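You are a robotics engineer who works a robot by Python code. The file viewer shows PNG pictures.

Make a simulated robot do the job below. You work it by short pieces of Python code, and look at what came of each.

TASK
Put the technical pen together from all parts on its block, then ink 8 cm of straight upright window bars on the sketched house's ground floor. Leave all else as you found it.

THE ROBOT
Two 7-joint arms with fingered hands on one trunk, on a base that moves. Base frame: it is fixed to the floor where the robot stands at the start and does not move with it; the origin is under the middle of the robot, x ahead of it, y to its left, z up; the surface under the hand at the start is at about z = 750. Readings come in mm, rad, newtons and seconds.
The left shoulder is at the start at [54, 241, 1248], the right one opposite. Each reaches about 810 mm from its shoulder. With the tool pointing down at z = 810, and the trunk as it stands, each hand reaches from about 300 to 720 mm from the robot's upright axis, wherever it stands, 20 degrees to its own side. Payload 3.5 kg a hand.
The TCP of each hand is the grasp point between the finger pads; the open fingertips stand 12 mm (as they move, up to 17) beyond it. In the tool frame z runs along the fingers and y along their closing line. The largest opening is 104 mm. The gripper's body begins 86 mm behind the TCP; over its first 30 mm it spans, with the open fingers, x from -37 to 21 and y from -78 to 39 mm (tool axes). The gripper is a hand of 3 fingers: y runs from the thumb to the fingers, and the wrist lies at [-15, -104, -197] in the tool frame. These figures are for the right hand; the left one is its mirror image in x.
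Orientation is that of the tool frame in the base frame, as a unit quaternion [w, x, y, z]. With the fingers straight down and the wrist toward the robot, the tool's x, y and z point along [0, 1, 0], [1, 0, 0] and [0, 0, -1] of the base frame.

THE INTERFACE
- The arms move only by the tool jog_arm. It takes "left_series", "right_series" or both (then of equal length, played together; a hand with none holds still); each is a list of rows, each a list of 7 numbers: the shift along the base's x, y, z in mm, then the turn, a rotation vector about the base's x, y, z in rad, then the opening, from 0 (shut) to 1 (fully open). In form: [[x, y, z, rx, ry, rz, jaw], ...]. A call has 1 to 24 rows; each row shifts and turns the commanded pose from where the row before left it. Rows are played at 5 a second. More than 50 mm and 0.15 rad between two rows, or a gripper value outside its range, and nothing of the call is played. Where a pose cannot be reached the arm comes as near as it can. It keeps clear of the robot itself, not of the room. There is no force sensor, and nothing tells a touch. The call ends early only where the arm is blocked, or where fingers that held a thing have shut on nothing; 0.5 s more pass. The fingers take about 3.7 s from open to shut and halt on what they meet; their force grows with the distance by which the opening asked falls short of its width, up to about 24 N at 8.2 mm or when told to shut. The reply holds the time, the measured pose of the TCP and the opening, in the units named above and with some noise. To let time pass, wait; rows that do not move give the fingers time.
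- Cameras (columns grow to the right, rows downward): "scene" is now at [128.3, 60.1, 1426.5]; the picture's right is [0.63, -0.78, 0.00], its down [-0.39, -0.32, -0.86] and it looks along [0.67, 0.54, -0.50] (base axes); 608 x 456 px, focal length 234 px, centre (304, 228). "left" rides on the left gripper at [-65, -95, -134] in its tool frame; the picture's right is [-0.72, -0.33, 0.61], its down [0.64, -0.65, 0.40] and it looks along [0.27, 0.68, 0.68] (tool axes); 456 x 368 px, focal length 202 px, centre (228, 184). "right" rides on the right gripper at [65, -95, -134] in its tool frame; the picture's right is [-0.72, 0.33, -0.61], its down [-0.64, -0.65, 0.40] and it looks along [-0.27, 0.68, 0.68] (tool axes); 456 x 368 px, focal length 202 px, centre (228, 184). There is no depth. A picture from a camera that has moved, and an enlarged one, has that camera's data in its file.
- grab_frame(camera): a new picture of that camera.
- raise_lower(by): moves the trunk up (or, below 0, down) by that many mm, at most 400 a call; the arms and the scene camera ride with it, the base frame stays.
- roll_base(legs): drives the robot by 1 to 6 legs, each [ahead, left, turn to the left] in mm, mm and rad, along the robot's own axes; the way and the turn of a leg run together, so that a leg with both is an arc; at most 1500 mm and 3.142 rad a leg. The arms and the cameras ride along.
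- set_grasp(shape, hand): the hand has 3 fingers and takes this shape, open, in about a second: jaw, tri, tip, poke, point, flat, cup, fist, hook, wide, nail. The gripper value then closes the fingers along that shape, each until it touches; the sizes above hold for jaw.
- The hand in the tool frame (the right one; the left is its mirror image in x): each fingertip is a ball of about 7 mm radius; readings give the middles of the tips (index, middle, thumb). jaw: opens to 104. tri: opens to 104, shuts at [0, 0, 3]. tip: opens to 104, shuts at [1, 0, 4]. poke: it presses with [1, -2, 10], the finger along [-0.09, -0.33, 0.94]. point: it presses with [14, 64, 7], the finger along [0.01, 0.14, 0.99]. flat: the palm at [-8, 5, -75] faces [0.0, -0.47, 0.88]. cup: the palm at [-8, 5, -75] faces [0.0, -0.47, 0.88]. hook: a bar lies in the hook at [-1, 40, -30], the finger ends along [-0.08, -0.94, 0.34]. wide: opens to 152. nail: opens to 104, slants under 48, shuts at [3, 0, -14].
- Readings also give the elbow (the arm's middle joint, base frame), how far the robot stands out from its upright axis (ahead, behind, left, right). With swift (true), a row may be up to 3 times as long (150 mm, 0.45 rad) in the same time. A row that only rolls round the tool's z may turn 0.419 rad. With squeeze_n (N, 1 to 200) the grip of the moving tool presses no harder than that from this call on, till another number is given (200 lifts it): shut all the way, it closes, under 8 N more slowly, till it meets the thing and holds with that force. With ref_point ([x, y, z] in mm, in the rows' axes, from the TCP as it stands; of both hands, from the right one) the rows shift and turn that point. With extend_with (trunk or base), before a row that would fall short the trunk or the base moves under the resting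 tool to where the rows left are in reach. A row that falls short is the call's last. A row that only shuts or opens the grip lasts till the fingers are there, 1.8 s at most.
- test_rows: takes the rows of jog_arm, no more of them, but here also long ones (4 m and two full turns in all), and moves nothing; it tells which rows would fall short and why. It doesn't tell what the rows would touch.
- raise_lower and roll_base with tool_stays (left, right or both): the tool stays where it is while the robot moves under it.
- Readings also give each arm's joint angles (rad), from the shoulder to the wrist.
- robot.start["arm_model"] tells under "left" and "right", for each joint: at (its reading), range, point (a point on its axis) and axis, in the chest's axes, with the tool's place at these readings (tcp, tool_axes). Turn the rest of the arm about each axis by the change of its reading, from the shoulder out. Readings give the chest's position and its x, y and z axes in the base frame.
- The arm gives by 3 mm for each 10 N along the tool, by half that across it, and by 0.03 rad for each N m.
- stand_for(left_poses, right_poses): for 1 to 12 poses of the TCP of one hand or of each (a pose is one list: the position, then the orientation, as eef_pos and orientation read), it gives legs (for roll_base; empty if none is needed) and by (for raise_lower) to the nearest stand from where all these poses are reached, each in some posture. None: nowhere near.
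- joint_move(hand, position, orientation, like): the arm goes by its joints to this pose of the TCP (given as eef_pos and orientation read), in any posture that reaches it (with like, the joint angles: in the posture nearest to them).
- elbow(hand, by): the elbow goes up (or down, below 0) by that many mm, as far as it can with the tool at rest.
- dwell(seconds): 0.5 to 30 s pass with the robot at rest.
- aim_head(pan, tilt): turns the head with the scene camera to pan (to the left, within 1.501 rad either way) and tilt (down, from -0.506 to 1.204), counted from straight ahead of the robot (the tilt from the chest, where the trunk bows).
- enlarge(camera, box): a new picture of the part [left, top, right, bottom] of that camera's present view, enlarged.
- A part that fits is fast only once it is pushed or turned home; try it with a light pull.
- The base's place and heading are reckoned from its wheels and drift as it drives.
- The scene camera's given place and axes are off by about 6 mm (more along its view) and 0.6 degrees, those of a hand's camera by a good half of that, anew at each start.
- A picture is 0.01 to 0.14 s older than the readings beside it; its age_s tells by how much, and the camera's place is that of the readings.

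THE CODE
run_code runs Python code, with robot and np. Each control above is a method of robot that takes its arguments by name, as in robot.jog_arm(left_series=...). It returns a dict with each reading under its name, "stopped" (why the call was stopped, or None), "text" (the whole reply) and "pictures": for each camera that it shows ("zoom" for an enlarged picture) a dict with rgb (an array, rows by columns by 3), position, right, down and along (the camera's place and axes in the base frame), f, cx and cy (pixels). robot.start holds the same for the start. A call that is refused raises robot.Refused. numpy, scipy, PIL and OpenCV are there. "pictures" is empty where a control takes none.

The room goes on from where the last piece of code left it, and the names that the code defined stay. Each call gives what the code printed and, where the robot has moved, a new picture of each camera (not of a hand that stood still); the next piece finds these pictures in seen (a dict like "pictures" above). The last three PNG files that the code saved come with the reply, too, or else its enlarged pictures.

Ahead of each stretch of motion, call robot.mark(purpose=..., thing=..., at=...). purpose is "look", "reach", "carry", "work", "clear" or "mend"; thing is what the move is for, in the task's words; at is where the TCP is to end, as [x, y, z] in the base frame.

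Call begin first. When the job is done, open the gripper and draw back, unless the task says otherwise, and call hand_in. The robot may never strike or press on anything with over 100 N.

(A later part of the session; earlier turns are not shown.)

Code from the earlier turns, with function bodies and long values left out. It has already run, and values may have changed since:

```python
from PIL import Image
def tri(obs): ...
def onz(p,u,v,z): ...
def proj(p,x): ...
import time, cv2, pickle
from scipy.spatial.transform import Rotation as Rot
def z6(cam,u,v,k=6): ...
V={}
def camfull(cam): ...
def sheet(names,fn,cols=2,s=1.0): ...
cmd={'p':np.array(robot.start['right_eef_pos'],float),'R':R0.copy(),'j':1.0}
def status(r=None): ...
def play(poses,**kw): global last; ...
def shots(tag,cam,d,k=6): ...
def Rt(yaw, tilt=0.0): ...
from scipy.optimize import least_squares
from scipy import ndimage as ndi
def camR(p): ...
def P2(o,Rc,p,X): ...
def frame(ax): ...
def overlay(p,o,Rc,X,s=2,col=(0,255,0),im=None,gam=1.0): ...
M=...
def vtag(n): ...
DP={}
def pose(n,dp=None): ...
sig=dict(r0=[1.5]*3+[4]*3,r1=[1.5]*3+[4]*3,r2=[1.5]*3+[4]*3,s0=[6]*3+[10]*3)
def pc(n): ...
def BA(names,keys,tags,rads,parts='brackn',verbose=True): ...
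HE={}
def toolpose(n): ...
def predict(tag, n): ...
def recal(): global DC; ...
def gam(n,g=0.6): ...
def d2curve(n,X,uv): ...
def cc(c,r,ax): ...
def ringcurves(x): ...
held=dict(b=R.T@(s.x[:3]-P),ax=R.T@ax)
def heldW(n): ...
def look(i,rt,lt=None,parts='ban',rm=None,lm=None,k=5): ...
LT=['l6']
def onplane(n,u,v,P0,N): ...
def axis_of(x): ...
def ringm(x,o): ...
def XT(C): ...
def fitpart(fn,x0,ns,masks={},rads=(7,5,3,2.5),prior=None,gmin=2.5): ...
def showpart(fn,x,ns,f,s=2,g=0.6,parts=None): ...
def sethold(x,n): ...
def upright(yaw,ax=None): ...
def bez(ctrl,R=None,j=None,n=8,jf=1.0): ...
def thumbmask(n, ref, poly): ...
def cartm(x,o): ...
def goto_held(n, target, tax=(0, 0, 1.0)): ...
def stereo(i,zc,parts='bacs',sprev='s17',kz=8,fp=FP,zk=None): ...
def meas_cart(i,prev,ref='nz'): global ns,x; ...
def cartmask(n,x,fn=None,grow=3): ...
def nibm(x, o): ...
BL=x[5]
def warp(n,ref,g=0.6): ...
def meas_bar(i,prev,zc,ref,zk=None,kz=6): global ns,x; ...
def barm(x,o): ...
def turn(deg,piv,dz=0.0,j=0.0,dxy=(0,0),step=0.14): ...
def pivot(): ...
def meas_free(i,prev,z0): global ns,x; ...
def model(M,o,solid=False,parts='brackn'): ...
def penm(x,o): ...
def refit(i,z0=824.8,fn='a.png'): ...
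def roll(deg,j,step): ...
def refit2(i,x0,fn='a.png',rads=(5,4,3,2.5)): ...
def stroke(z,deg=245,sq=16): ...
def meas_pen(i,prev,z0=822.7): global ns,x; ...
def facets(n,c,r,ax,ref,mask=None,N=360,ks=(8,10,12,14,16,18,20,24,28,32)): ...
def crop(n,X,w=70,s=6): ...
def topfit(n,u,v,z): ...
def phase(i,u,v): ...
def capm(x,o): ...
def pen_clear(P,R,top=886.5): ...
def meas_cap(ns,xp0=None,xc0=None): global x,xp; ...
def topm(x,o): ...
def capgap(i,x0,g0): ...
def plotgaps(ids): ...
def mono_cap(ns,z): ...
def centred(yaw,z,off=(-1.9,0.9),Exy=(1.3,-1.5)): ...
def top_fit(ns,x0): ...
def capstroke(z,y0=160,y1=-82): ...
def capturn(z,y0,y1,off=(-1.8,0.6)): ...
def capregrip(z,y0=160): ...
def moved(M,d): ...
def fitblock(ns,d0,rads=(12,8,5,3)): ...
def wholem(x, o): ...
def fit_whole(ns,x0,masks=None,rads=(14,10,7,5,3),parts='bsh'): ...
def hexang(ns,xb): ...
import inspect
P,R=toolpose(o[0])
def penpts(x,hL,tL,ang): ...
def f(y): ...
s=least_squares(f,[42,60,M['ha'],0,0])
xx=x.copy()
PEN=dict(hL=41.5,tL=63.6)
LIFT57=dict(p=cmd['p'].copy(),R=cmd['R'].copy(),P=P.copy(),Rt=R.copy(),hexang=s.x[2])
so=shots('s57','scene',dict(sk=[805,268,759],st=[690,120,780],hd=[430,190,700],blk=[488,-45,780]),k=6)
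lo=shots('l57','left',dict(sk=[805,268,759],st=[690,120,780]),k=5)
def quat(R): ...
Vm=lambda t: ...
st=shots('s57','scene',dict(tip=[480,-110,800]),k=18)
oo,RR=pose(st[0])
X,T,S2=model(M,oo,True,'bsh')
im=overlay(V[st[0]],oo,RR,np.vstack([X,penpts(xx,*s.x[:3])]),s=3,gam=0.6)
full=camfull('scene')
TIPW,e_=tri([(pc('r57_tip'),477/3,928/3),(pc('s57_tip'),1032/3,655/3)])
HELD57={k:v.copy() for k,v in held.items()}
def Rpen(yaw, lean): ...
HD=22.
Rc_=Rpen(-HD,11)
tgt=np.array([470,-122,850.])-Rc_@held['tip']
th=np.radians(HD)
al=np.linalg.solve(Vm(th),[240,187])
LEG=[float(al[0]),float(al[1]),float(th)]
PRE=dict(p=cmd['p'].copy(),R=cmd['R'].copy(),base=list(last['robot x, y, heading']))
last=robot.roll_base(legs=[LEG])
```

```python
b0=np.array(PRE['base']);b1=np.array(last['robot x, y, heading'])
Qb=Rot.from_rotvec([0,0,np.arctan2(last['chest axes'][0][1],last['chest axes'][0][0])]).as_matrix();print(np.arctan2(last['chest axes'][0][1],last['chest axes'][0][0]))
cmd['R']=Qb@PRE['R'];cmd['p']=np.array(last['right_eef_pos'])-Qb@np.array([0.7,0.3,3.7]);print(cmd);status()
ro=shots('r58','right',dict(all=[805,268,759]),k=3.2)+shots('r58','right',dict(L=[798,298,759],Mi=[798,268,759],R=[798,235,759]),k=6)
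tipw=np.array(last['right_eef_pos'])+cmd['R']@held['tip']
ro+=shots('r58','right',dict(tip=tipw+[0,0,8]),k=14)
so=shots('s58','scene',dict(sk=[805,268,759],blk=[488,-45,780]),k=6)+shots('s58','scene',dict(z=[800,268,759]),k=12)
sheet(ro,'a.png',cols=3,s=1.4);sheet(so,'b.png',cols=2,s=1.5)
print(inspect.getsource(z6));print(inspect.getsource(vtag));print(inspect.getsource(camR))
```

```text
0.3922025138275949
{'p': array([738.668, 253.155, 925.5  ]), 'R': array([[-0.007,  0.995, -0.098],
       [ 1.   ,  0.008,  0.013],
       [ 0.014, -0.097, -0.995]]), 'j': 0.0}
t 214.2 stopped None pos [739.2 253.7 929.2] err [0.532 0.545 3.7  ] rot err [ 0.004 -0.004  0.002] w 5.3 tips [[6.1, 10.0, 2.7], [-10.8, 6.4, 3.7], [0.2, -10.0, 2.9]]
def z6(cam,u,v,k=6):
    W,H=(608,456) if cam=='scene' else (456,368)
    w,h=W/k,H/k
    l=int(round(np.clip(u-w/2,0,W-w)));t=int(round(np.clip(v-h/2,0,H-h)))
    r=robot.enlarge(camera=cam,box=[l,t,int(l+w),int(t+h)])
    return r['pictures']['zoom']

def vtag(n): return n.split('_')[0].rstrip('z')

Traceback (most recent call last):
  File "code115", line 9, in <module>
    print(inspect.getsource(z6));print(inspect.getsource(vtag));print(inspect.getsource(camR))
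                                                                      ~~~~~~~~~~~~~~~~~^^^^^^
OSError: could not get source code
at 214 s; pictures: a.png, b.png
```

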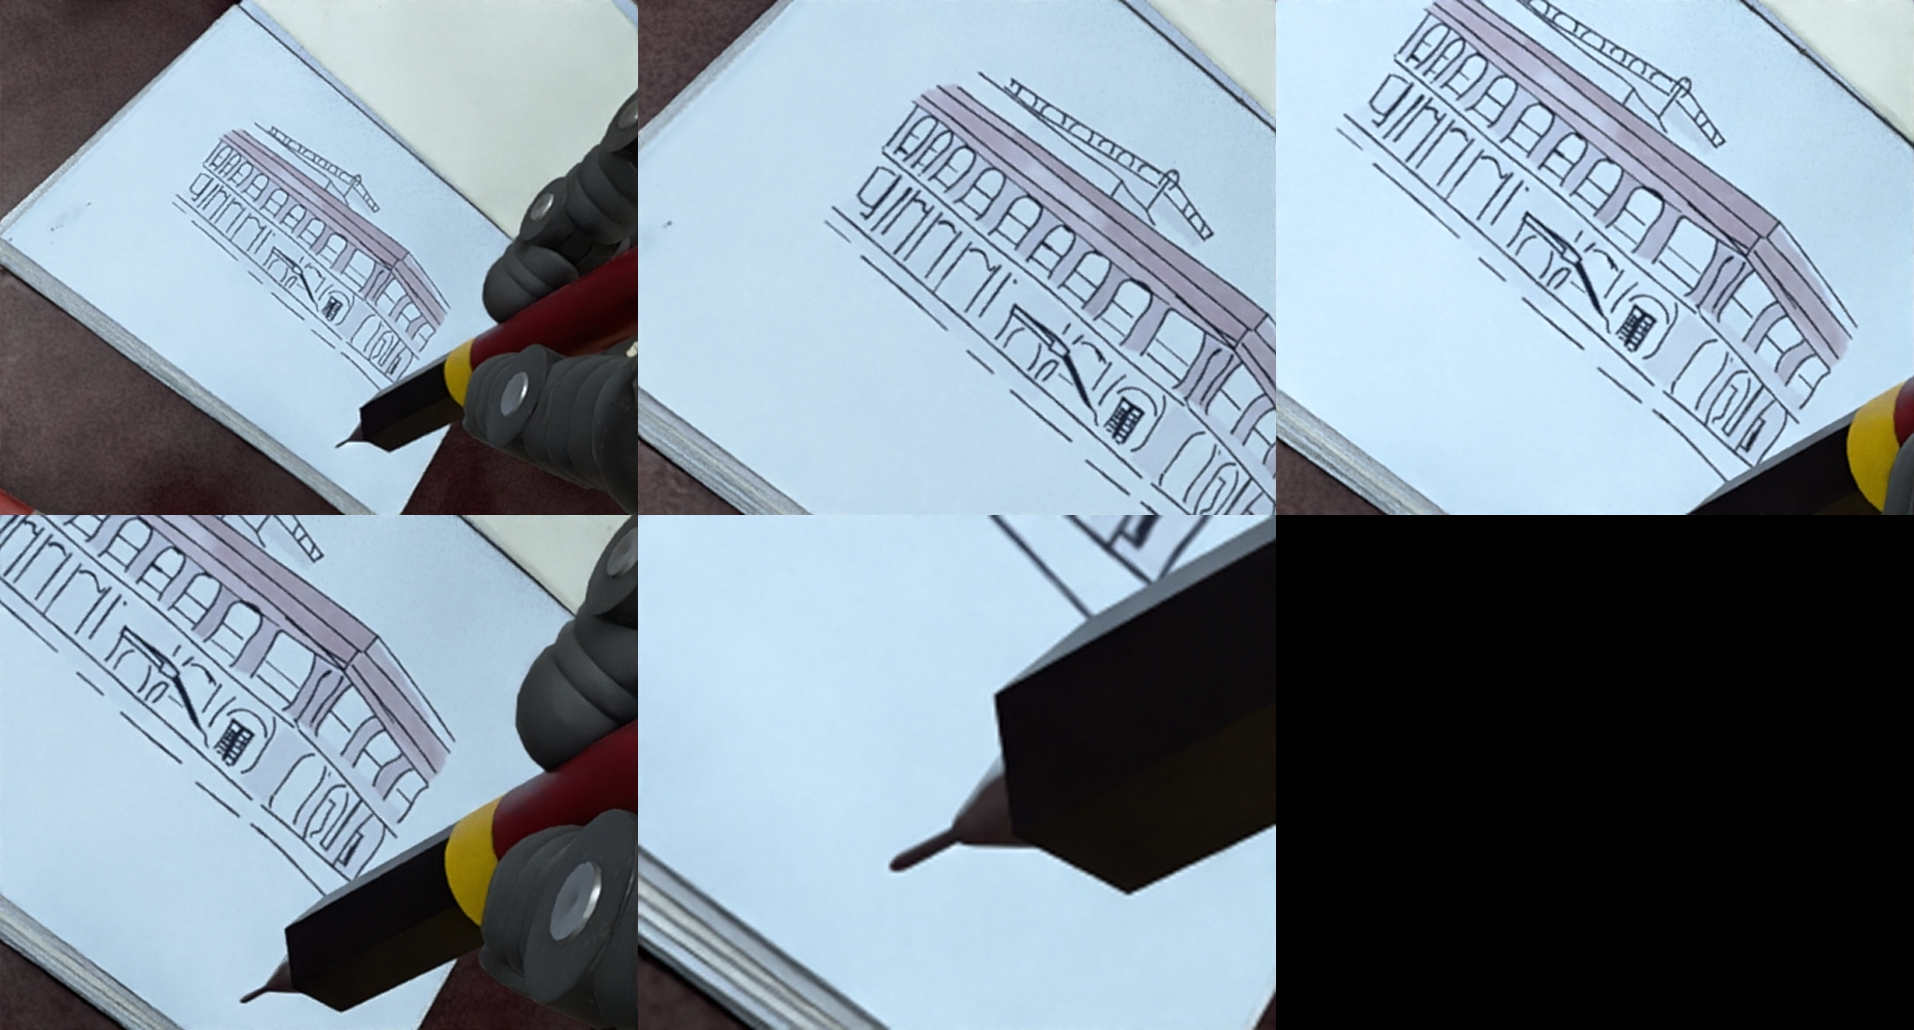

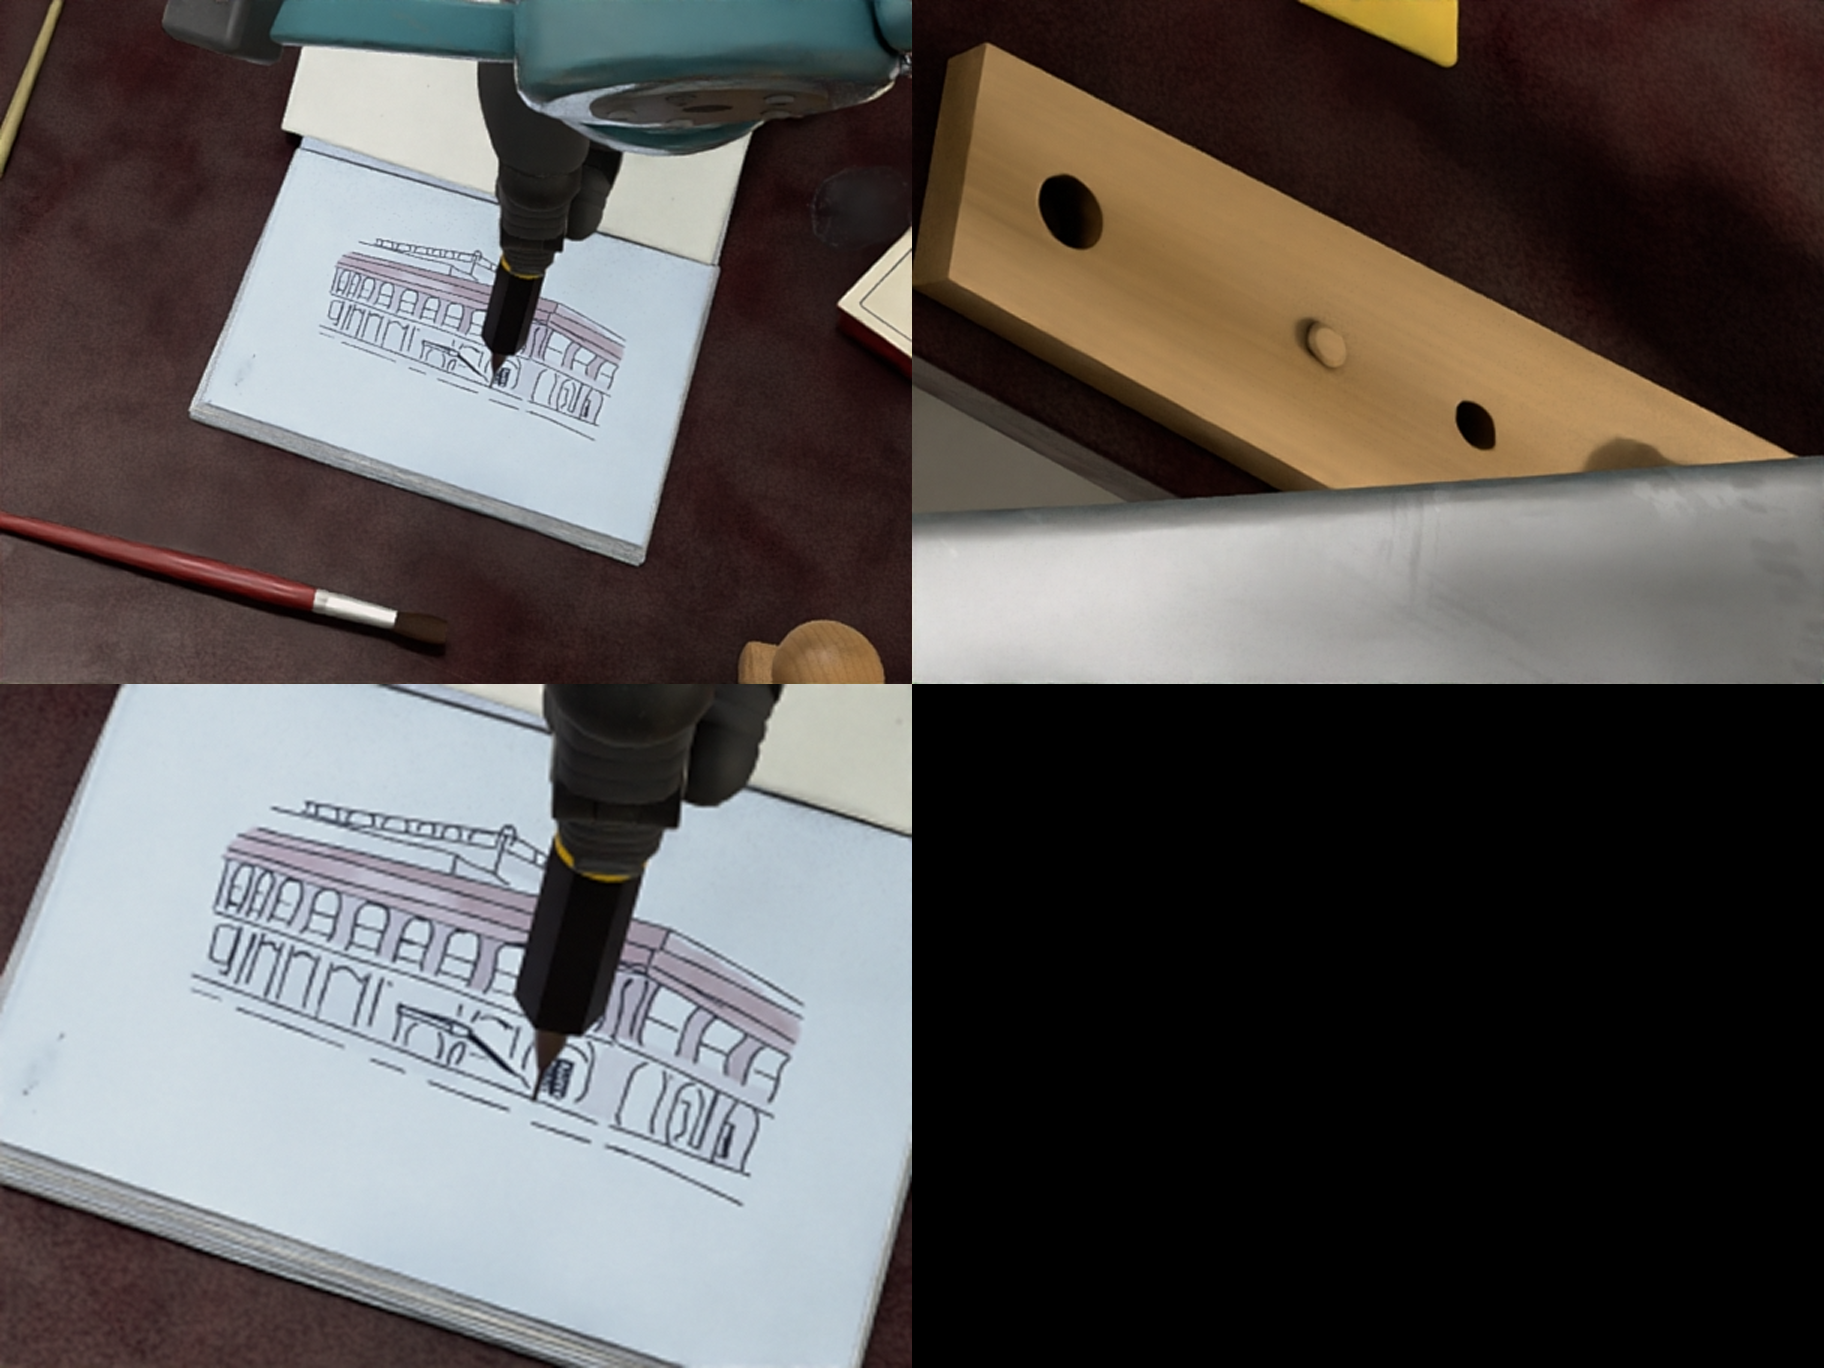

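```python
HE['e']=np.array([0.53,0.55,3.7]);predict('r58','r58_Mi')
DP['s58']=np.r_[Qb@DP['s54'][:3],Qb@DP['s54'][3:]]
def rectify(n,z,box=(770,850,205,330),res=12,ps=None,order=3):
    x0,x1,y0,y1=box;o,Rc=ps if ps is not None else pose(n)
    X,Y=np.meshgrid(x1-(np.arange(int((x1-x0)*res))+.5)/res,y1-(np.arange(int((y1-y0)*res))+.5)/res,indexing='ij')
    q=(P2(o,Rc,V[n],np.c_[X.ravel(),Y.ravel(),np.full(X.size,z)])-0.5).astype(np.float32).reshape(X.shape+(2,))
    return cv2.remap(V[n]['rgb'],q[...,0],q[...,1],cv2.INTER_CUBIC,borderValue=0)
P,R=toolpose('r58_Mi');tw=P+R@held['tip'];print(P,tw,proj(pc('r58_tip'),tw)*1.4+[638,515],proj(pc('s58_z'),tw)*1.5+[0,684])
a=rectify('r58_Mi',758);b=rectify('s58_z',758)
sheet([a,b],'a.png',cols=1)
```

```text
[739.073 253.568 929.594] [727.083 253.437 854.294] [902.389 886.003] [ 533.169 1104.994]
at 214 s; pictures: a.png
```

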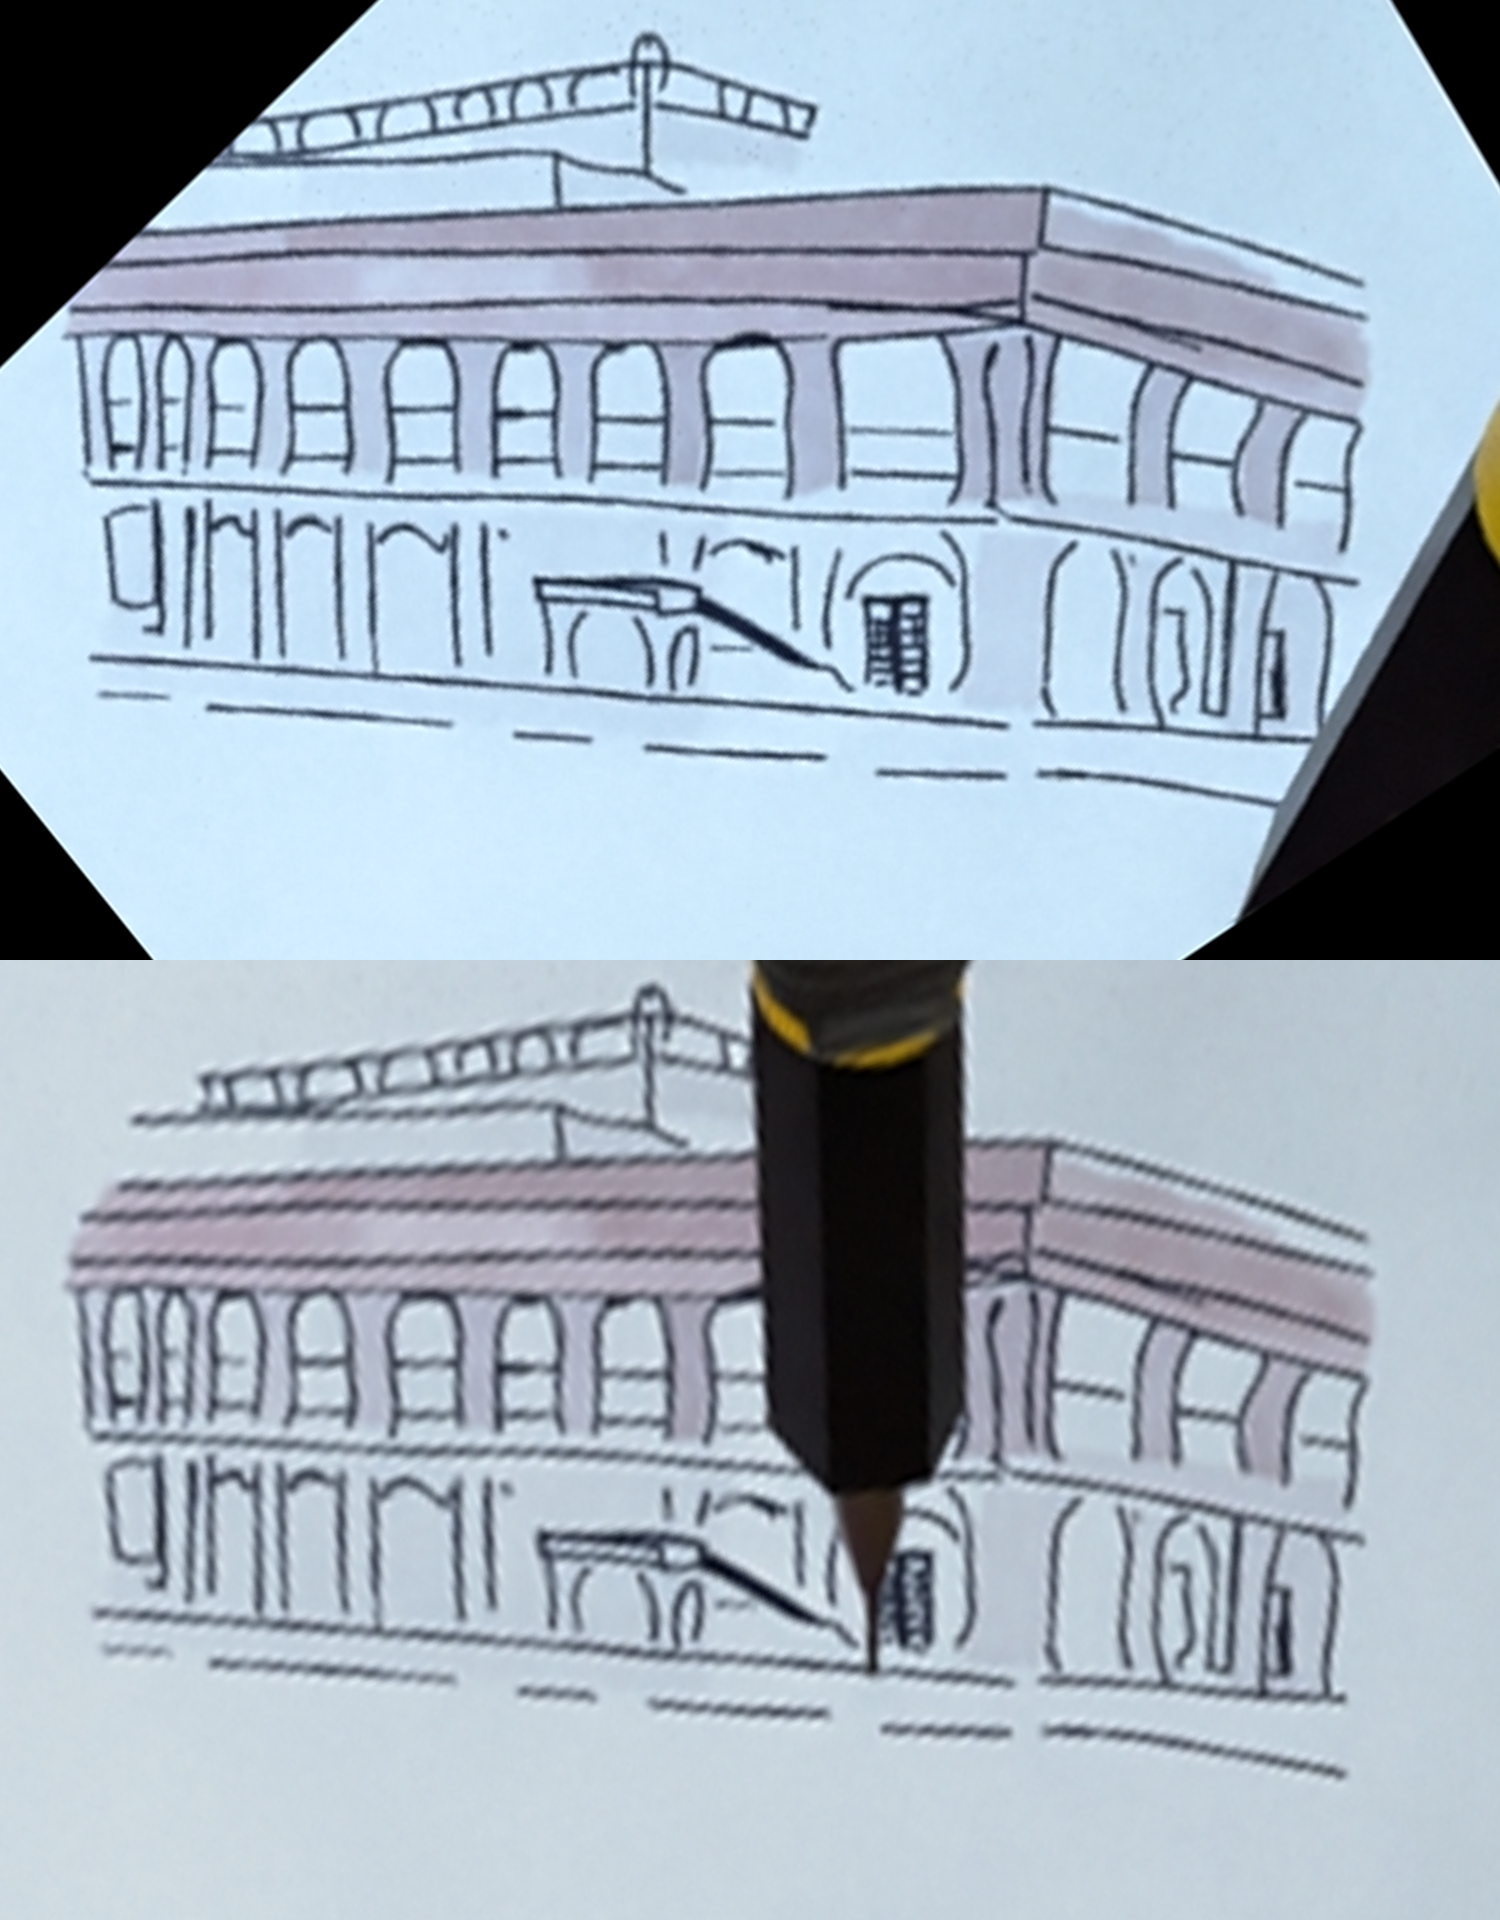

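```python
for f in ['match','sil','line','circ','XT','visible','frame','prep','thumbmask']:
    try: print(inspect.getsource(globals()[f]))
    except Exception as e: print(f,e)
a=rectify('r58_all',758,box=(740,890,170,370),res=6);b=rectify('s58_sk',758,box=(740,890,170,370),res=6)
sheet([a,b],'a.png',cols=1)
```

```text
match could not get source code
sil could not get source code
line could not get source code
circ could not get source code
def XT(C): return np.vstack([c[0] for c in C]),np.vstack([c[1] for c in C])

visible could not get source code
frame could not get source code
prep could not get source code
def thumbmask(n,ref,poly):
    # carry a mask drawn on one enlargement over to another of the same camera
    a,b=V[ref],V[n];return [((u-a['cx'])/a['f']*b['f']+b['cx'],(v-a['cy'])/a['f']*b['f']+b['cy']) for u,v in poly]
at 214 s; pictures: a.png
```

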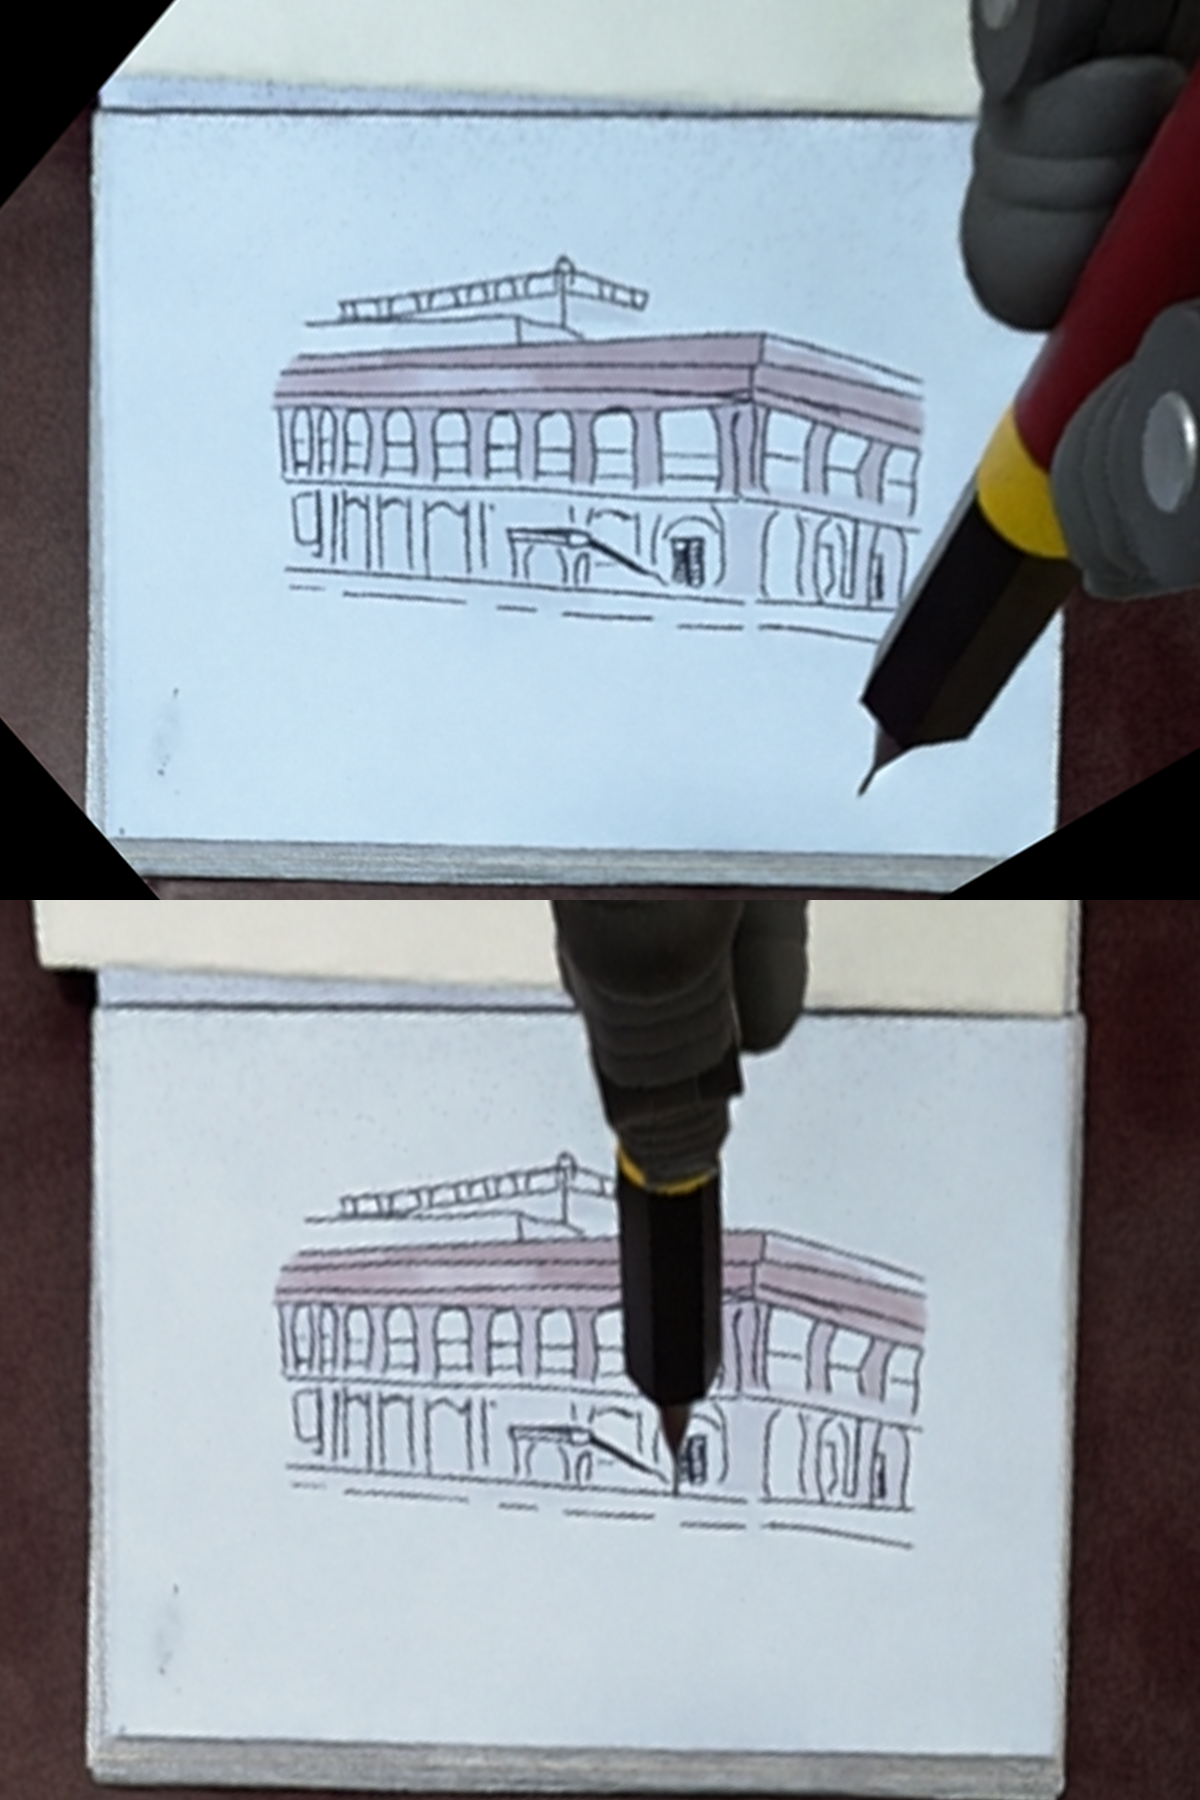

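```python
PEN.update(cL=55.3,cr=3.5,nr=0.48)
def consil(o,A,B,ra,rb,n):
    a=(B-A)/np.linalg.norm(B-A);L=np.linalg.norm(B-A);d=o-A;h=d@a;dr=d-h*a;D=np.linalg.norm(dr);u=dr/D;w=np.cross(a,u)
    c=np.clip((ra+(rb-ra)*h/L)/D,-1,1);out=[]
    for sg in (1,-1):
        e=c*u+sg*np.sqrt(1-c*c)*w;p,q=A+ra*e,B+rb*e;t=np.linspace(0.08,0.92,n)[:,None];out.append((p+(q-p)*t,np.tile((q-p)/np.linalg.norm(q-p),(n,1))))
    return out
def penpoly(x,o,Rc,p,g=None):
    # convex outlines (pixels) of needle, cone, hexagon, ring, barrel
    g=g or PEN;a=axis_of(x);u,w,_=frame(a);b=x[:3];t=np.linspace(0,2*np.pi,48,endpoint=False);C=np.outer(np.cos(t),u)+np.outer(np.sin(t),w)
    H=M['hR']*(np.outer(np.cos(x[5]+np.arange(6)*np.pi/3),u)+np.outer(np.sin(x[5]+np.arange(6)*np.pi/3),w))
    T=b-g['tL']*a;v=(o-T)/np.linalg.norm(o-T);u2,w2,_=frame(v);Bl=g['nr']*(np.outer(np.cos(t),u2)+np.outer(np.sin(t),w2))
    parts=[np.vstack([T+Bl,b-g['cL']*a+g['nr']*C]),np.vstack([b-g['cL']*a+g.get('ct',0.6)*C,b-g['hL']*a+g['cr']*C]),np.vstack([b-g['hL']*a+H,b-8*a+H]),np.vstack([b-8*a+6.73*C,b+6.73*C]),np.vstack([b+6.55*C,b+BL*a+6.55*C])]
    from scipy.spatial import ConvexHull
    out=[]
    for X in parts:
        q=P2(o,Rc,p,X);out.append(q[ConvexHull(q).vertices])
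    return out
def sdist(poly,Q):
    e=np.roll(poly,-1,0)-poly;L=np.linalg.norm(e,axis=1);k=L>1e-6;nn=np.c_[e[k,1],-e[k,0]]/L[k,None]
    return (Q@nn.T-(poly[k]*nn).sum(1)).max(1)
def gray(n): return V[n]['rgb'].astype(np.float32).mean(2)
def drawpen(n,x,s=3,im=None):
    o,Rc=pose(n);im=cv2.resize(V[n]['rgb'],None,fx=s,fy=s,interpolation=cv2.INTER_CUBIC) if im is None else im
    for q in penpoly(x,o,Rc,V[n]): cv2.polylines(im,[np.round((q*s-0.5)*16).astype(np.int32)],True,(255,0,255),1,cv2.LINE_AA,4)
    return im
def yellow(n):
    I=V[n]['rgb'].astype(np.float32);return np.clip(((I[...,1]-I[...,2])-5)/60,0,1)
P,R=toolpose('r58_Mi');x0=np.r_[heldW('r58_Mi'),0]
# hex angle carried over from the lift
a57=LIFT57['Rt']@HELD57['ax'];u,w,_=frame(a57);held['hx']=LIFT57['Rt'].T@(u*np.cos(LIFT57['hexang'])+w*np.sin(LIFT57['hexang']));HELD57['hx']=held['hx'].copy()
def heldX(n):
    P,R=toolpose(n);x=heldW(n);u,w,_=frame(axis_of(x));h=R@held['hx'];return np.r_[x,np.arctan2(h@w,h@u)]
x0=heldX('r58_Mi');print(x0)
rp=shots('r58','right',dict(pen=x0[:3]-25*axis_of(x0)),k=8);sp=shots('s58','scene',dict(pen=x0[:3]-38*axis_of(x0)),k=24)
sheet([drawpen(rp[0],x0,2),drawpen(sp[0],x0,1.6)],'a.png')
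```

```text
[738.789 253.333 916.225   0.189  -0.002   0.653]
at 214 s; pictures: a.png
```

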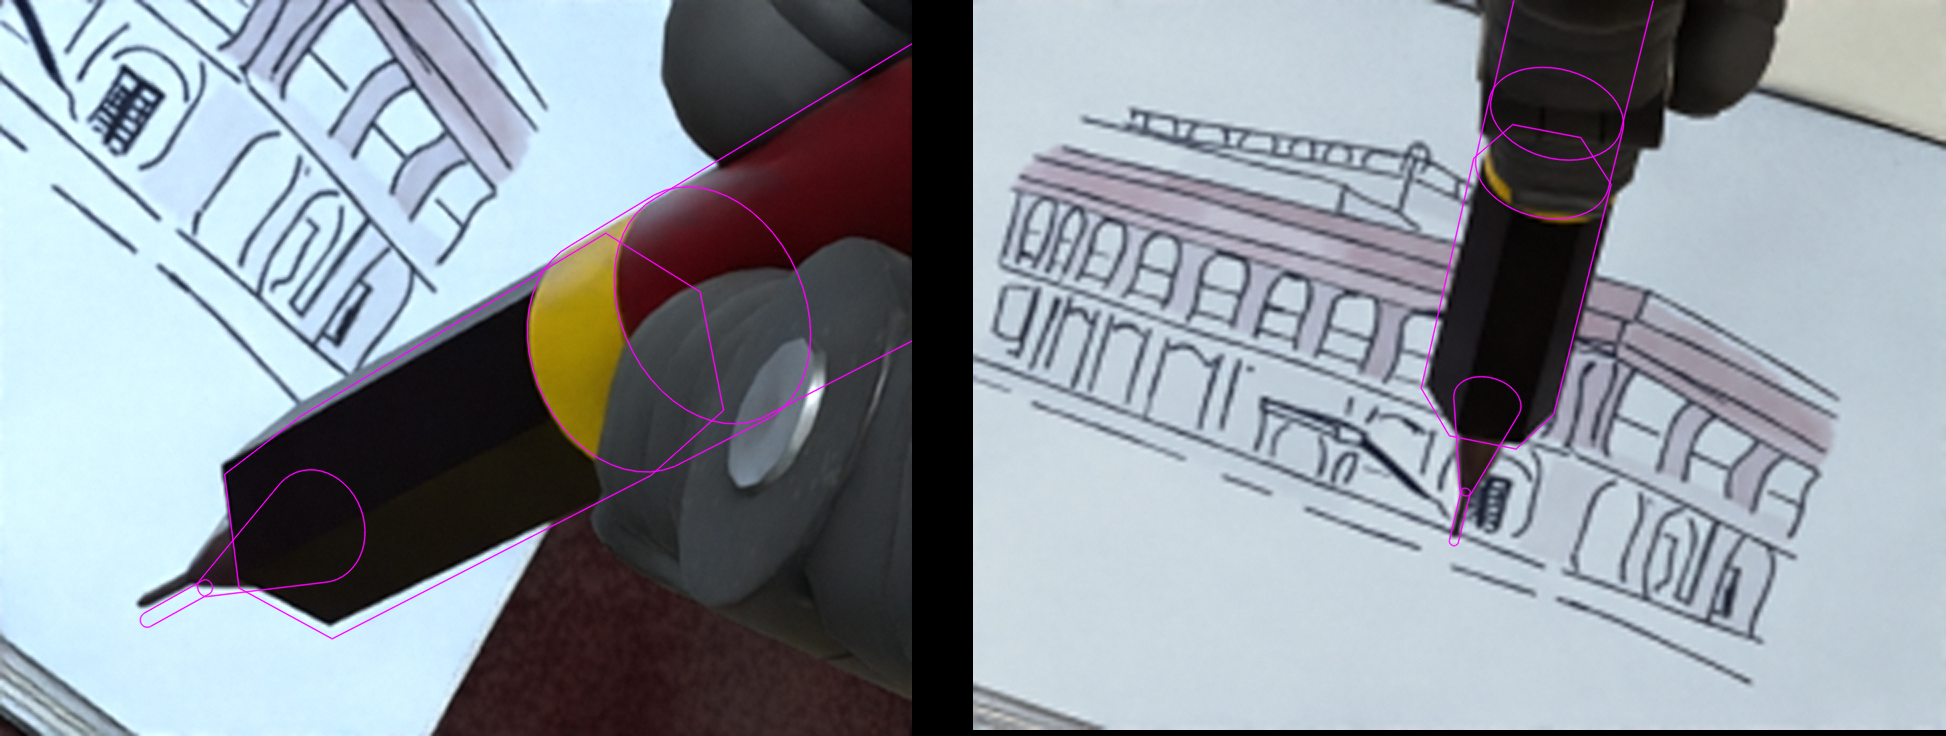

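```python
def pen_edges(n,x,rad):
    o,Rc=pose(n);p=V[n];PP=penpoly(x,o,Rc,p);sc=p['f']/((x[:3]-o)@Rc[:,2]);r=max(2.5,rad*sc)
    G=ndi.gaussian_filter(gray(n),0.8);Y=ndi.gaussian_filter(yellow(n),0.8)*200;H,W=G.shape;out=[]
    a=axis_of(x);q0,q1=P2(o,Rc,p,np.array([x[:3]-17*a,x[:3]-18*a]));dn=(q1-q0)/np.linalg.norm(q1-q0)
    for k,poly in enumerate(PP):
        if k>=3 and n[0]=='s': continue
        e=np.roll(poly,-1,0)-poly;L=np.linalg.norm(e,axis=1);cs=np.r_[0,np.cumsum(L)];t=np.arange(0,cs[-1],2.5 if k<2 else 5.);i=np.clip(np.searchsorted(cs,t,side='right')-1,0,len(L)-1)
        Q=poly[i]+e[i]*((t-cs[i])/L[i])[:,None];N=np.c_[e[i,1],-e[i,0]]/L[i,None]
        ok=(Q[:,0]>r)&(Q[:,0]<W-r)&(Q[:,1]>r)&(Q[:,1]<H-r)
        for j in range(len(PP)):
            if j!=k and (k<3 or j>k): ok&=sdist(PP[j],Q)>1.5
        if k<3: ok&=(Q-q0)@dn>0
        if k==3: ok&=sdist(PP[2],Q)<-2
        if k==4: ok&=sdist(PP[3],Q)<-3
        Q,N=Q[ok],N[ok]
        if not len(Q): continue
        s_=np.arange(-r,r+.01,0.25);S=Q[:,None]+N[:,None]*s_[None,:,None]-0.5;I=G if k<3 else Y*(-1 if k==3 else 1)
        pr=ndi.map_coordinates(I,[S[...,1],S[...,0]],order=3,mode='nearest');g=np.gradient(pr,0.25,axis=1);m=(g*(1-0.3*(s_/r)**2)).argmax(1);gm=g[np.arange(len(m)),m]
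        ok=(gm>8)&(m>0)&(m<len(s_)-1)
        out.append((k,(Q+N*s_[m][:,None])[ok]))
    return out
def fitpen(ns,x0,prior=(.4,.4,.4,.05,.05,.1),shape=(),rads=(2.,1.,.5,.3),srot=None,verbose=True):
    x0=np.array(x0,float);prior=np.array(prior);y=np.r_[x0,[PEN[k] for k in shape],[0,0] if srot else []];g0=dict(PEN);d0=DP[srot].copy() if srot else None
    def apply(y):
        for i,k in enumerate(shape): PEN[k]=y[6+i]
        if srot:
            Rc=camR(V[[n for n in ns if vtag(n)==srot][0]]);DP[srot]=d0+np.r_[0,0,0,Rc[:,:2]@y[-2:]]
    for rad in rads:
        apply(y);E={n:pen_edges(n,y[:6],rad) for n in ns}
        def f(y):
            apply(y);res=[(y[:6]-x0)/prior,[(y[6+i]-g0[k])/1. for i,k in enumerate(shape)],y[-2:]/2 if srot else []]
            for n in ns:
                o,Rc=pose(n);PP=penpoly(y[:6],o,Rc,V[n]);w=min(1,(1404 if n[0]=='s' else 1212)/V[n]['f'])
                for k,Q in E[n]: res.append((sdist(PP[k],Q)*w+(0.15 if k<3 else 0))*np.sqrt(w)*2)
            return np.concatenate(res)
        s=least_squares(f,y,loss='cauchy',f_scale=0.8,x_scale=np.r_[prior,np.ones(len(y)-6)*.3],diff_step=None);y=s.x
    apply(y);x=y[:6];T=x[:3]-PEN['tL']*axis_of(x)
    if verbose: print('pen',y,'tip',T,'n',len(s.fun),'med',np.median(np.abs(s.fun)).round(2))
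    return x,T
PEN.update(ct=0.6,nr=0.42)
x,T=fitpen(['r58_pen','r58_tip'],x0,prior=(.15,.15,.15,.05,.05,.1),shape=('tL','cL','cr','ct','nr','hL'))
P,R=toolpose('r58_Mi');print(R.T@(T-P),R.T@(x[:3]-P))
x,T=fitpen(['r58_pen','r58_tip','s58_pen'],x,prior=(.15,.15,.15,.05,.05,.1),shape=('tL','cL','cr','ct','nr','hL'),srot='s58');print(R.T@(T-P),R.T@(x[:3]-P))
sheet([drawpen(rp[0],x,2),drawpen(sp[0],x,1.6),drawpen('r58_tip',x,2)],'a.png')
```

```text
pen [738.782 253.27  916.169   0.182  -0.019   0.67   62.169  54.952   4.655
   0.906   0.432  41.096] tip [727.661 254.457 855.014] n 341 med 0.15
[-0.31  -4.468 75.32 ] [-0.53   0.946 13.388]
pen [738.795 253.25  916.1     0.183  -0.02    0.67   62.026  54.7     4.644
   0.938   0.433  40.992   0.282  -1.426] tip [727.625 254.49  855.1  ] n 452 med 0.13
[-0.275 -4.511 75.238] [-0.553  0.965 13.455]
at 214 s; pictures: a.png
```

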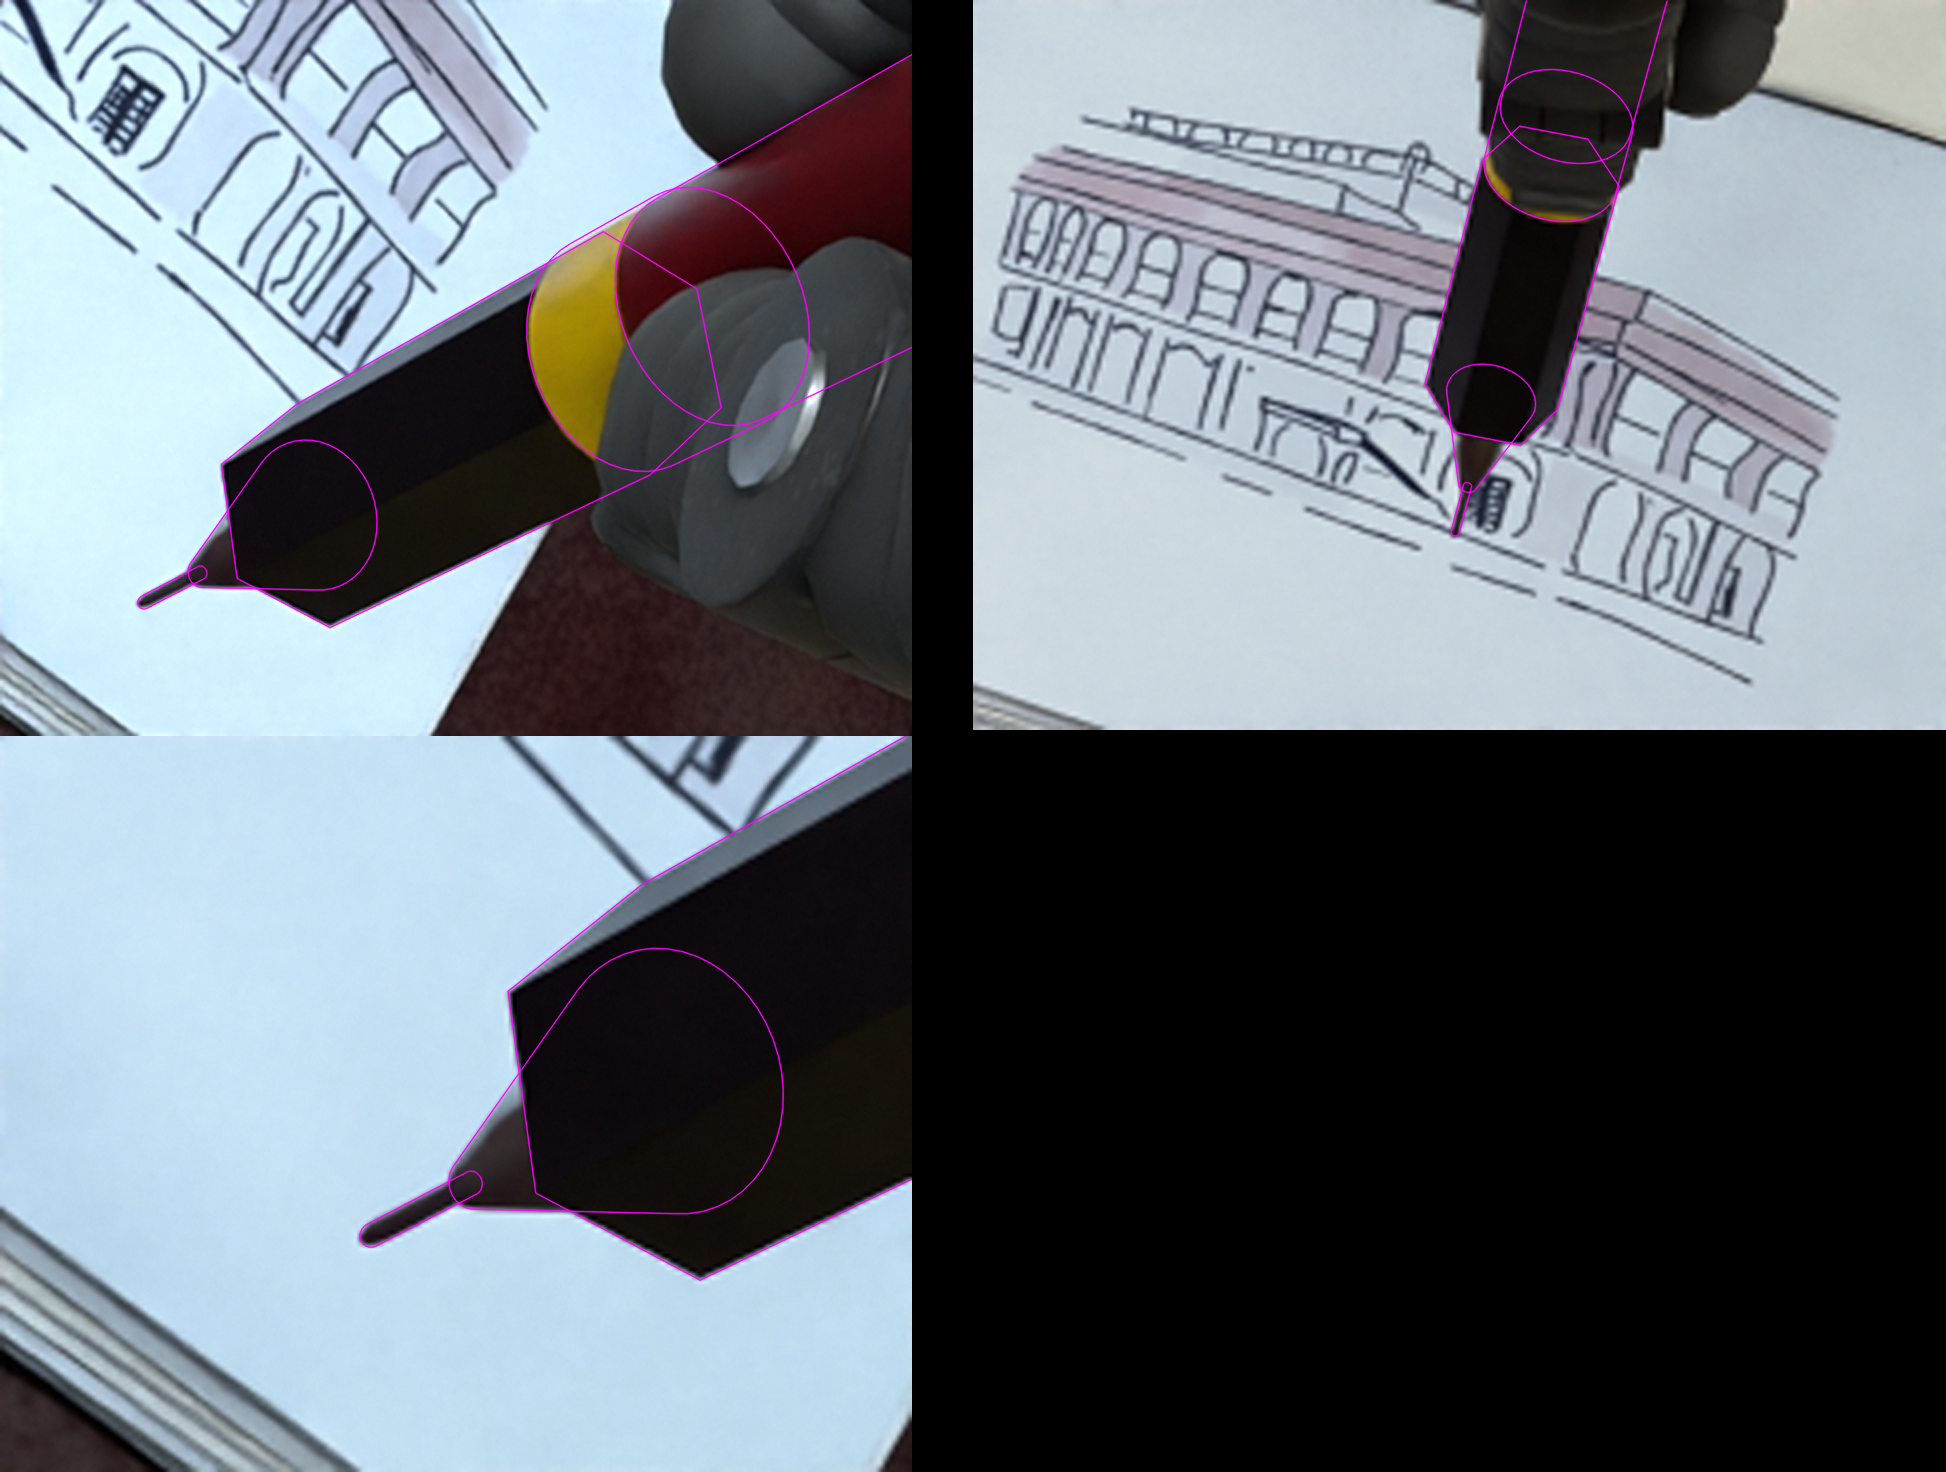

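```python
def setpen(x,n):
    P,R=toolpose(n);a=axis_of(x);u,w,_=frame(a)
    held.update(b=R.T@(x[:3]-P),ax=R.T@a,tip=R.T@(x[:3]-PEN['tL']*a-P),hx=R.T@(u*np.cos(x[5])+w*np.sin(x[5])))
setpen(x,'r58_Mi');X58=x.copy()
def dark(n,zp=758):
    p=V[n];o,Rc=pose(n);sc=p['f']/((np.array([800,270,zp])-o)@Rc[:,2]);G=p['rgb'].astype(np.float32).mean(2);k=int(2.0*sc)|1
    B=cv2.morphologyEx(ndi.gaussian_filter(G,0.15*sc),cv2.MORPH_CLOSE,cv2.getStructuringElement(cv2.MORPH_ELLIPSE,(k,k)));B=ndi.gaussian_filter(B,0.4*sc)
    return np.clip(1-G/(B+1),-0.2,1),B,sc
def freemask(n,x):
    D,B,sc=dark(n);o,Rc=pose(n);m=(B<0.55*np.percentile(B,80)).astype(np.uint8)
    if x is not None:
        for q in penpoly(x,o,Rc,V[n]): cv2.fillConvexPoly(m,np.round(q).astype(np.int32),1)
    k=int(2.5*sc)|1;return cv2.dilate(m,cv2.getStructuringElement(cv2.MORPH_ELLIPSE,(k,k)))==0
BOX=(775,852,208,332);RES=12
def grid(z,box=BOX,res=RES):
    x0,x1,y0,y1=box;X,Y=np.meshgrid(x1-(np.arange(int((x1-x0)*res))+.5)/res,y1-(np.arange(int((y1-y0)*res))+.5)/res,indexing='ij');return np.stack([X,Y,np.full(X.shape,float(z))],-1)
def rectD(n,x,z,box=BOX,res=RES):
    Gd=grid(z,box,res);o,Rc=pose(n);q=(P2(o,Rc,V[n],Gd.reshape(-1,3))-0.5).astype(np.float32).reshape(Gd.shape[:2]+(2,))
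    m=freemask(n,x).astype(np.float32);m[:3]=0;m[-3:]=0;m[:,:3]=0;m[:,-3:]=0
    return cv2.remap(dark(n)[0],q[...,0],q[...,1],cv2.INTER_CUBIC),cv2.remap(m,q[...,0],q[...,1],cv2.INTER_LINEAR)>0.99
def mkmap(z,ns=('r58_Mi','r58_L','r58_R'),x=None):
    S=0;Wt=0
    for n in ns: D,m=rectD(n,X58,z);S=S+D*m;Wt=Wt+m
    return dict(D=S/np.maximum(Wt,1),m=Wt>0,z=z)
def flow(D,m,MP,sg,tile=96):
    # small shifts (mm along x, y) of tiles of D against the map
    mm=(m&MP['m']).astype(np.float32);A=ndi.gaussian_filter(MP['D']*mm,sg*RES);B=ndi.gaussian_filter(D*mm,sg*RES);ok=ndi.gaussian_filter(mm,sg*RES)>0.9
    gr,gc=np.gradient((A+B)/2);lap=ndi.laplace(A);Gd=grid(MP['z']);out=[]
    for i in range(0,A.shape[0]-20,tile):
        for j in range(0,A.shape[1]-20,tile):
            sl=(slice(i,i+tile),slice(j,j+tile));k=ok[sl]
            if k.sum()<1500 or A[sl][k].std()<0.012/max(sg,.3): continue
            J=np.c_[gr[sl][k]*RES,gc[sl][k]*RES,A[sl][k],lap[sl][k],np.ones(k.sum())];r=(B-A)[sl][k];H=J.T@J+1e-6*np.eye(5);d=np.linalg.solve(H,J.T@r);s2=np.mean((r-J@d)**2)
            C=np.linalg.inv(H)[:2,:2]*s2*(4*np.pi*(sg*RES)**2)+0.015**2*np.eye(2);w=(gr[sl][k]**2+gc[sl][k]**2)
            out.append(((Gd[sl][k]*w[:,None]).sum(0)/w.sum(),d[:2],np.linalg.cholesky(np.linalg.inv(C)).T))
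    return out
for z in (758,757,756):
    MP=mkmap(z);D,m=rectD('s58_z',X58,z);F=flow(D,m,MP,0.8);print(z,len(F),np.median([f[1] for f in F],0))
```

```text
758 92 [0.349 0.935]
757 92 [0.579 1.203]
756 93 [0.792 1.418]
at 214 s; pictures: none, as the robot has not moved
```

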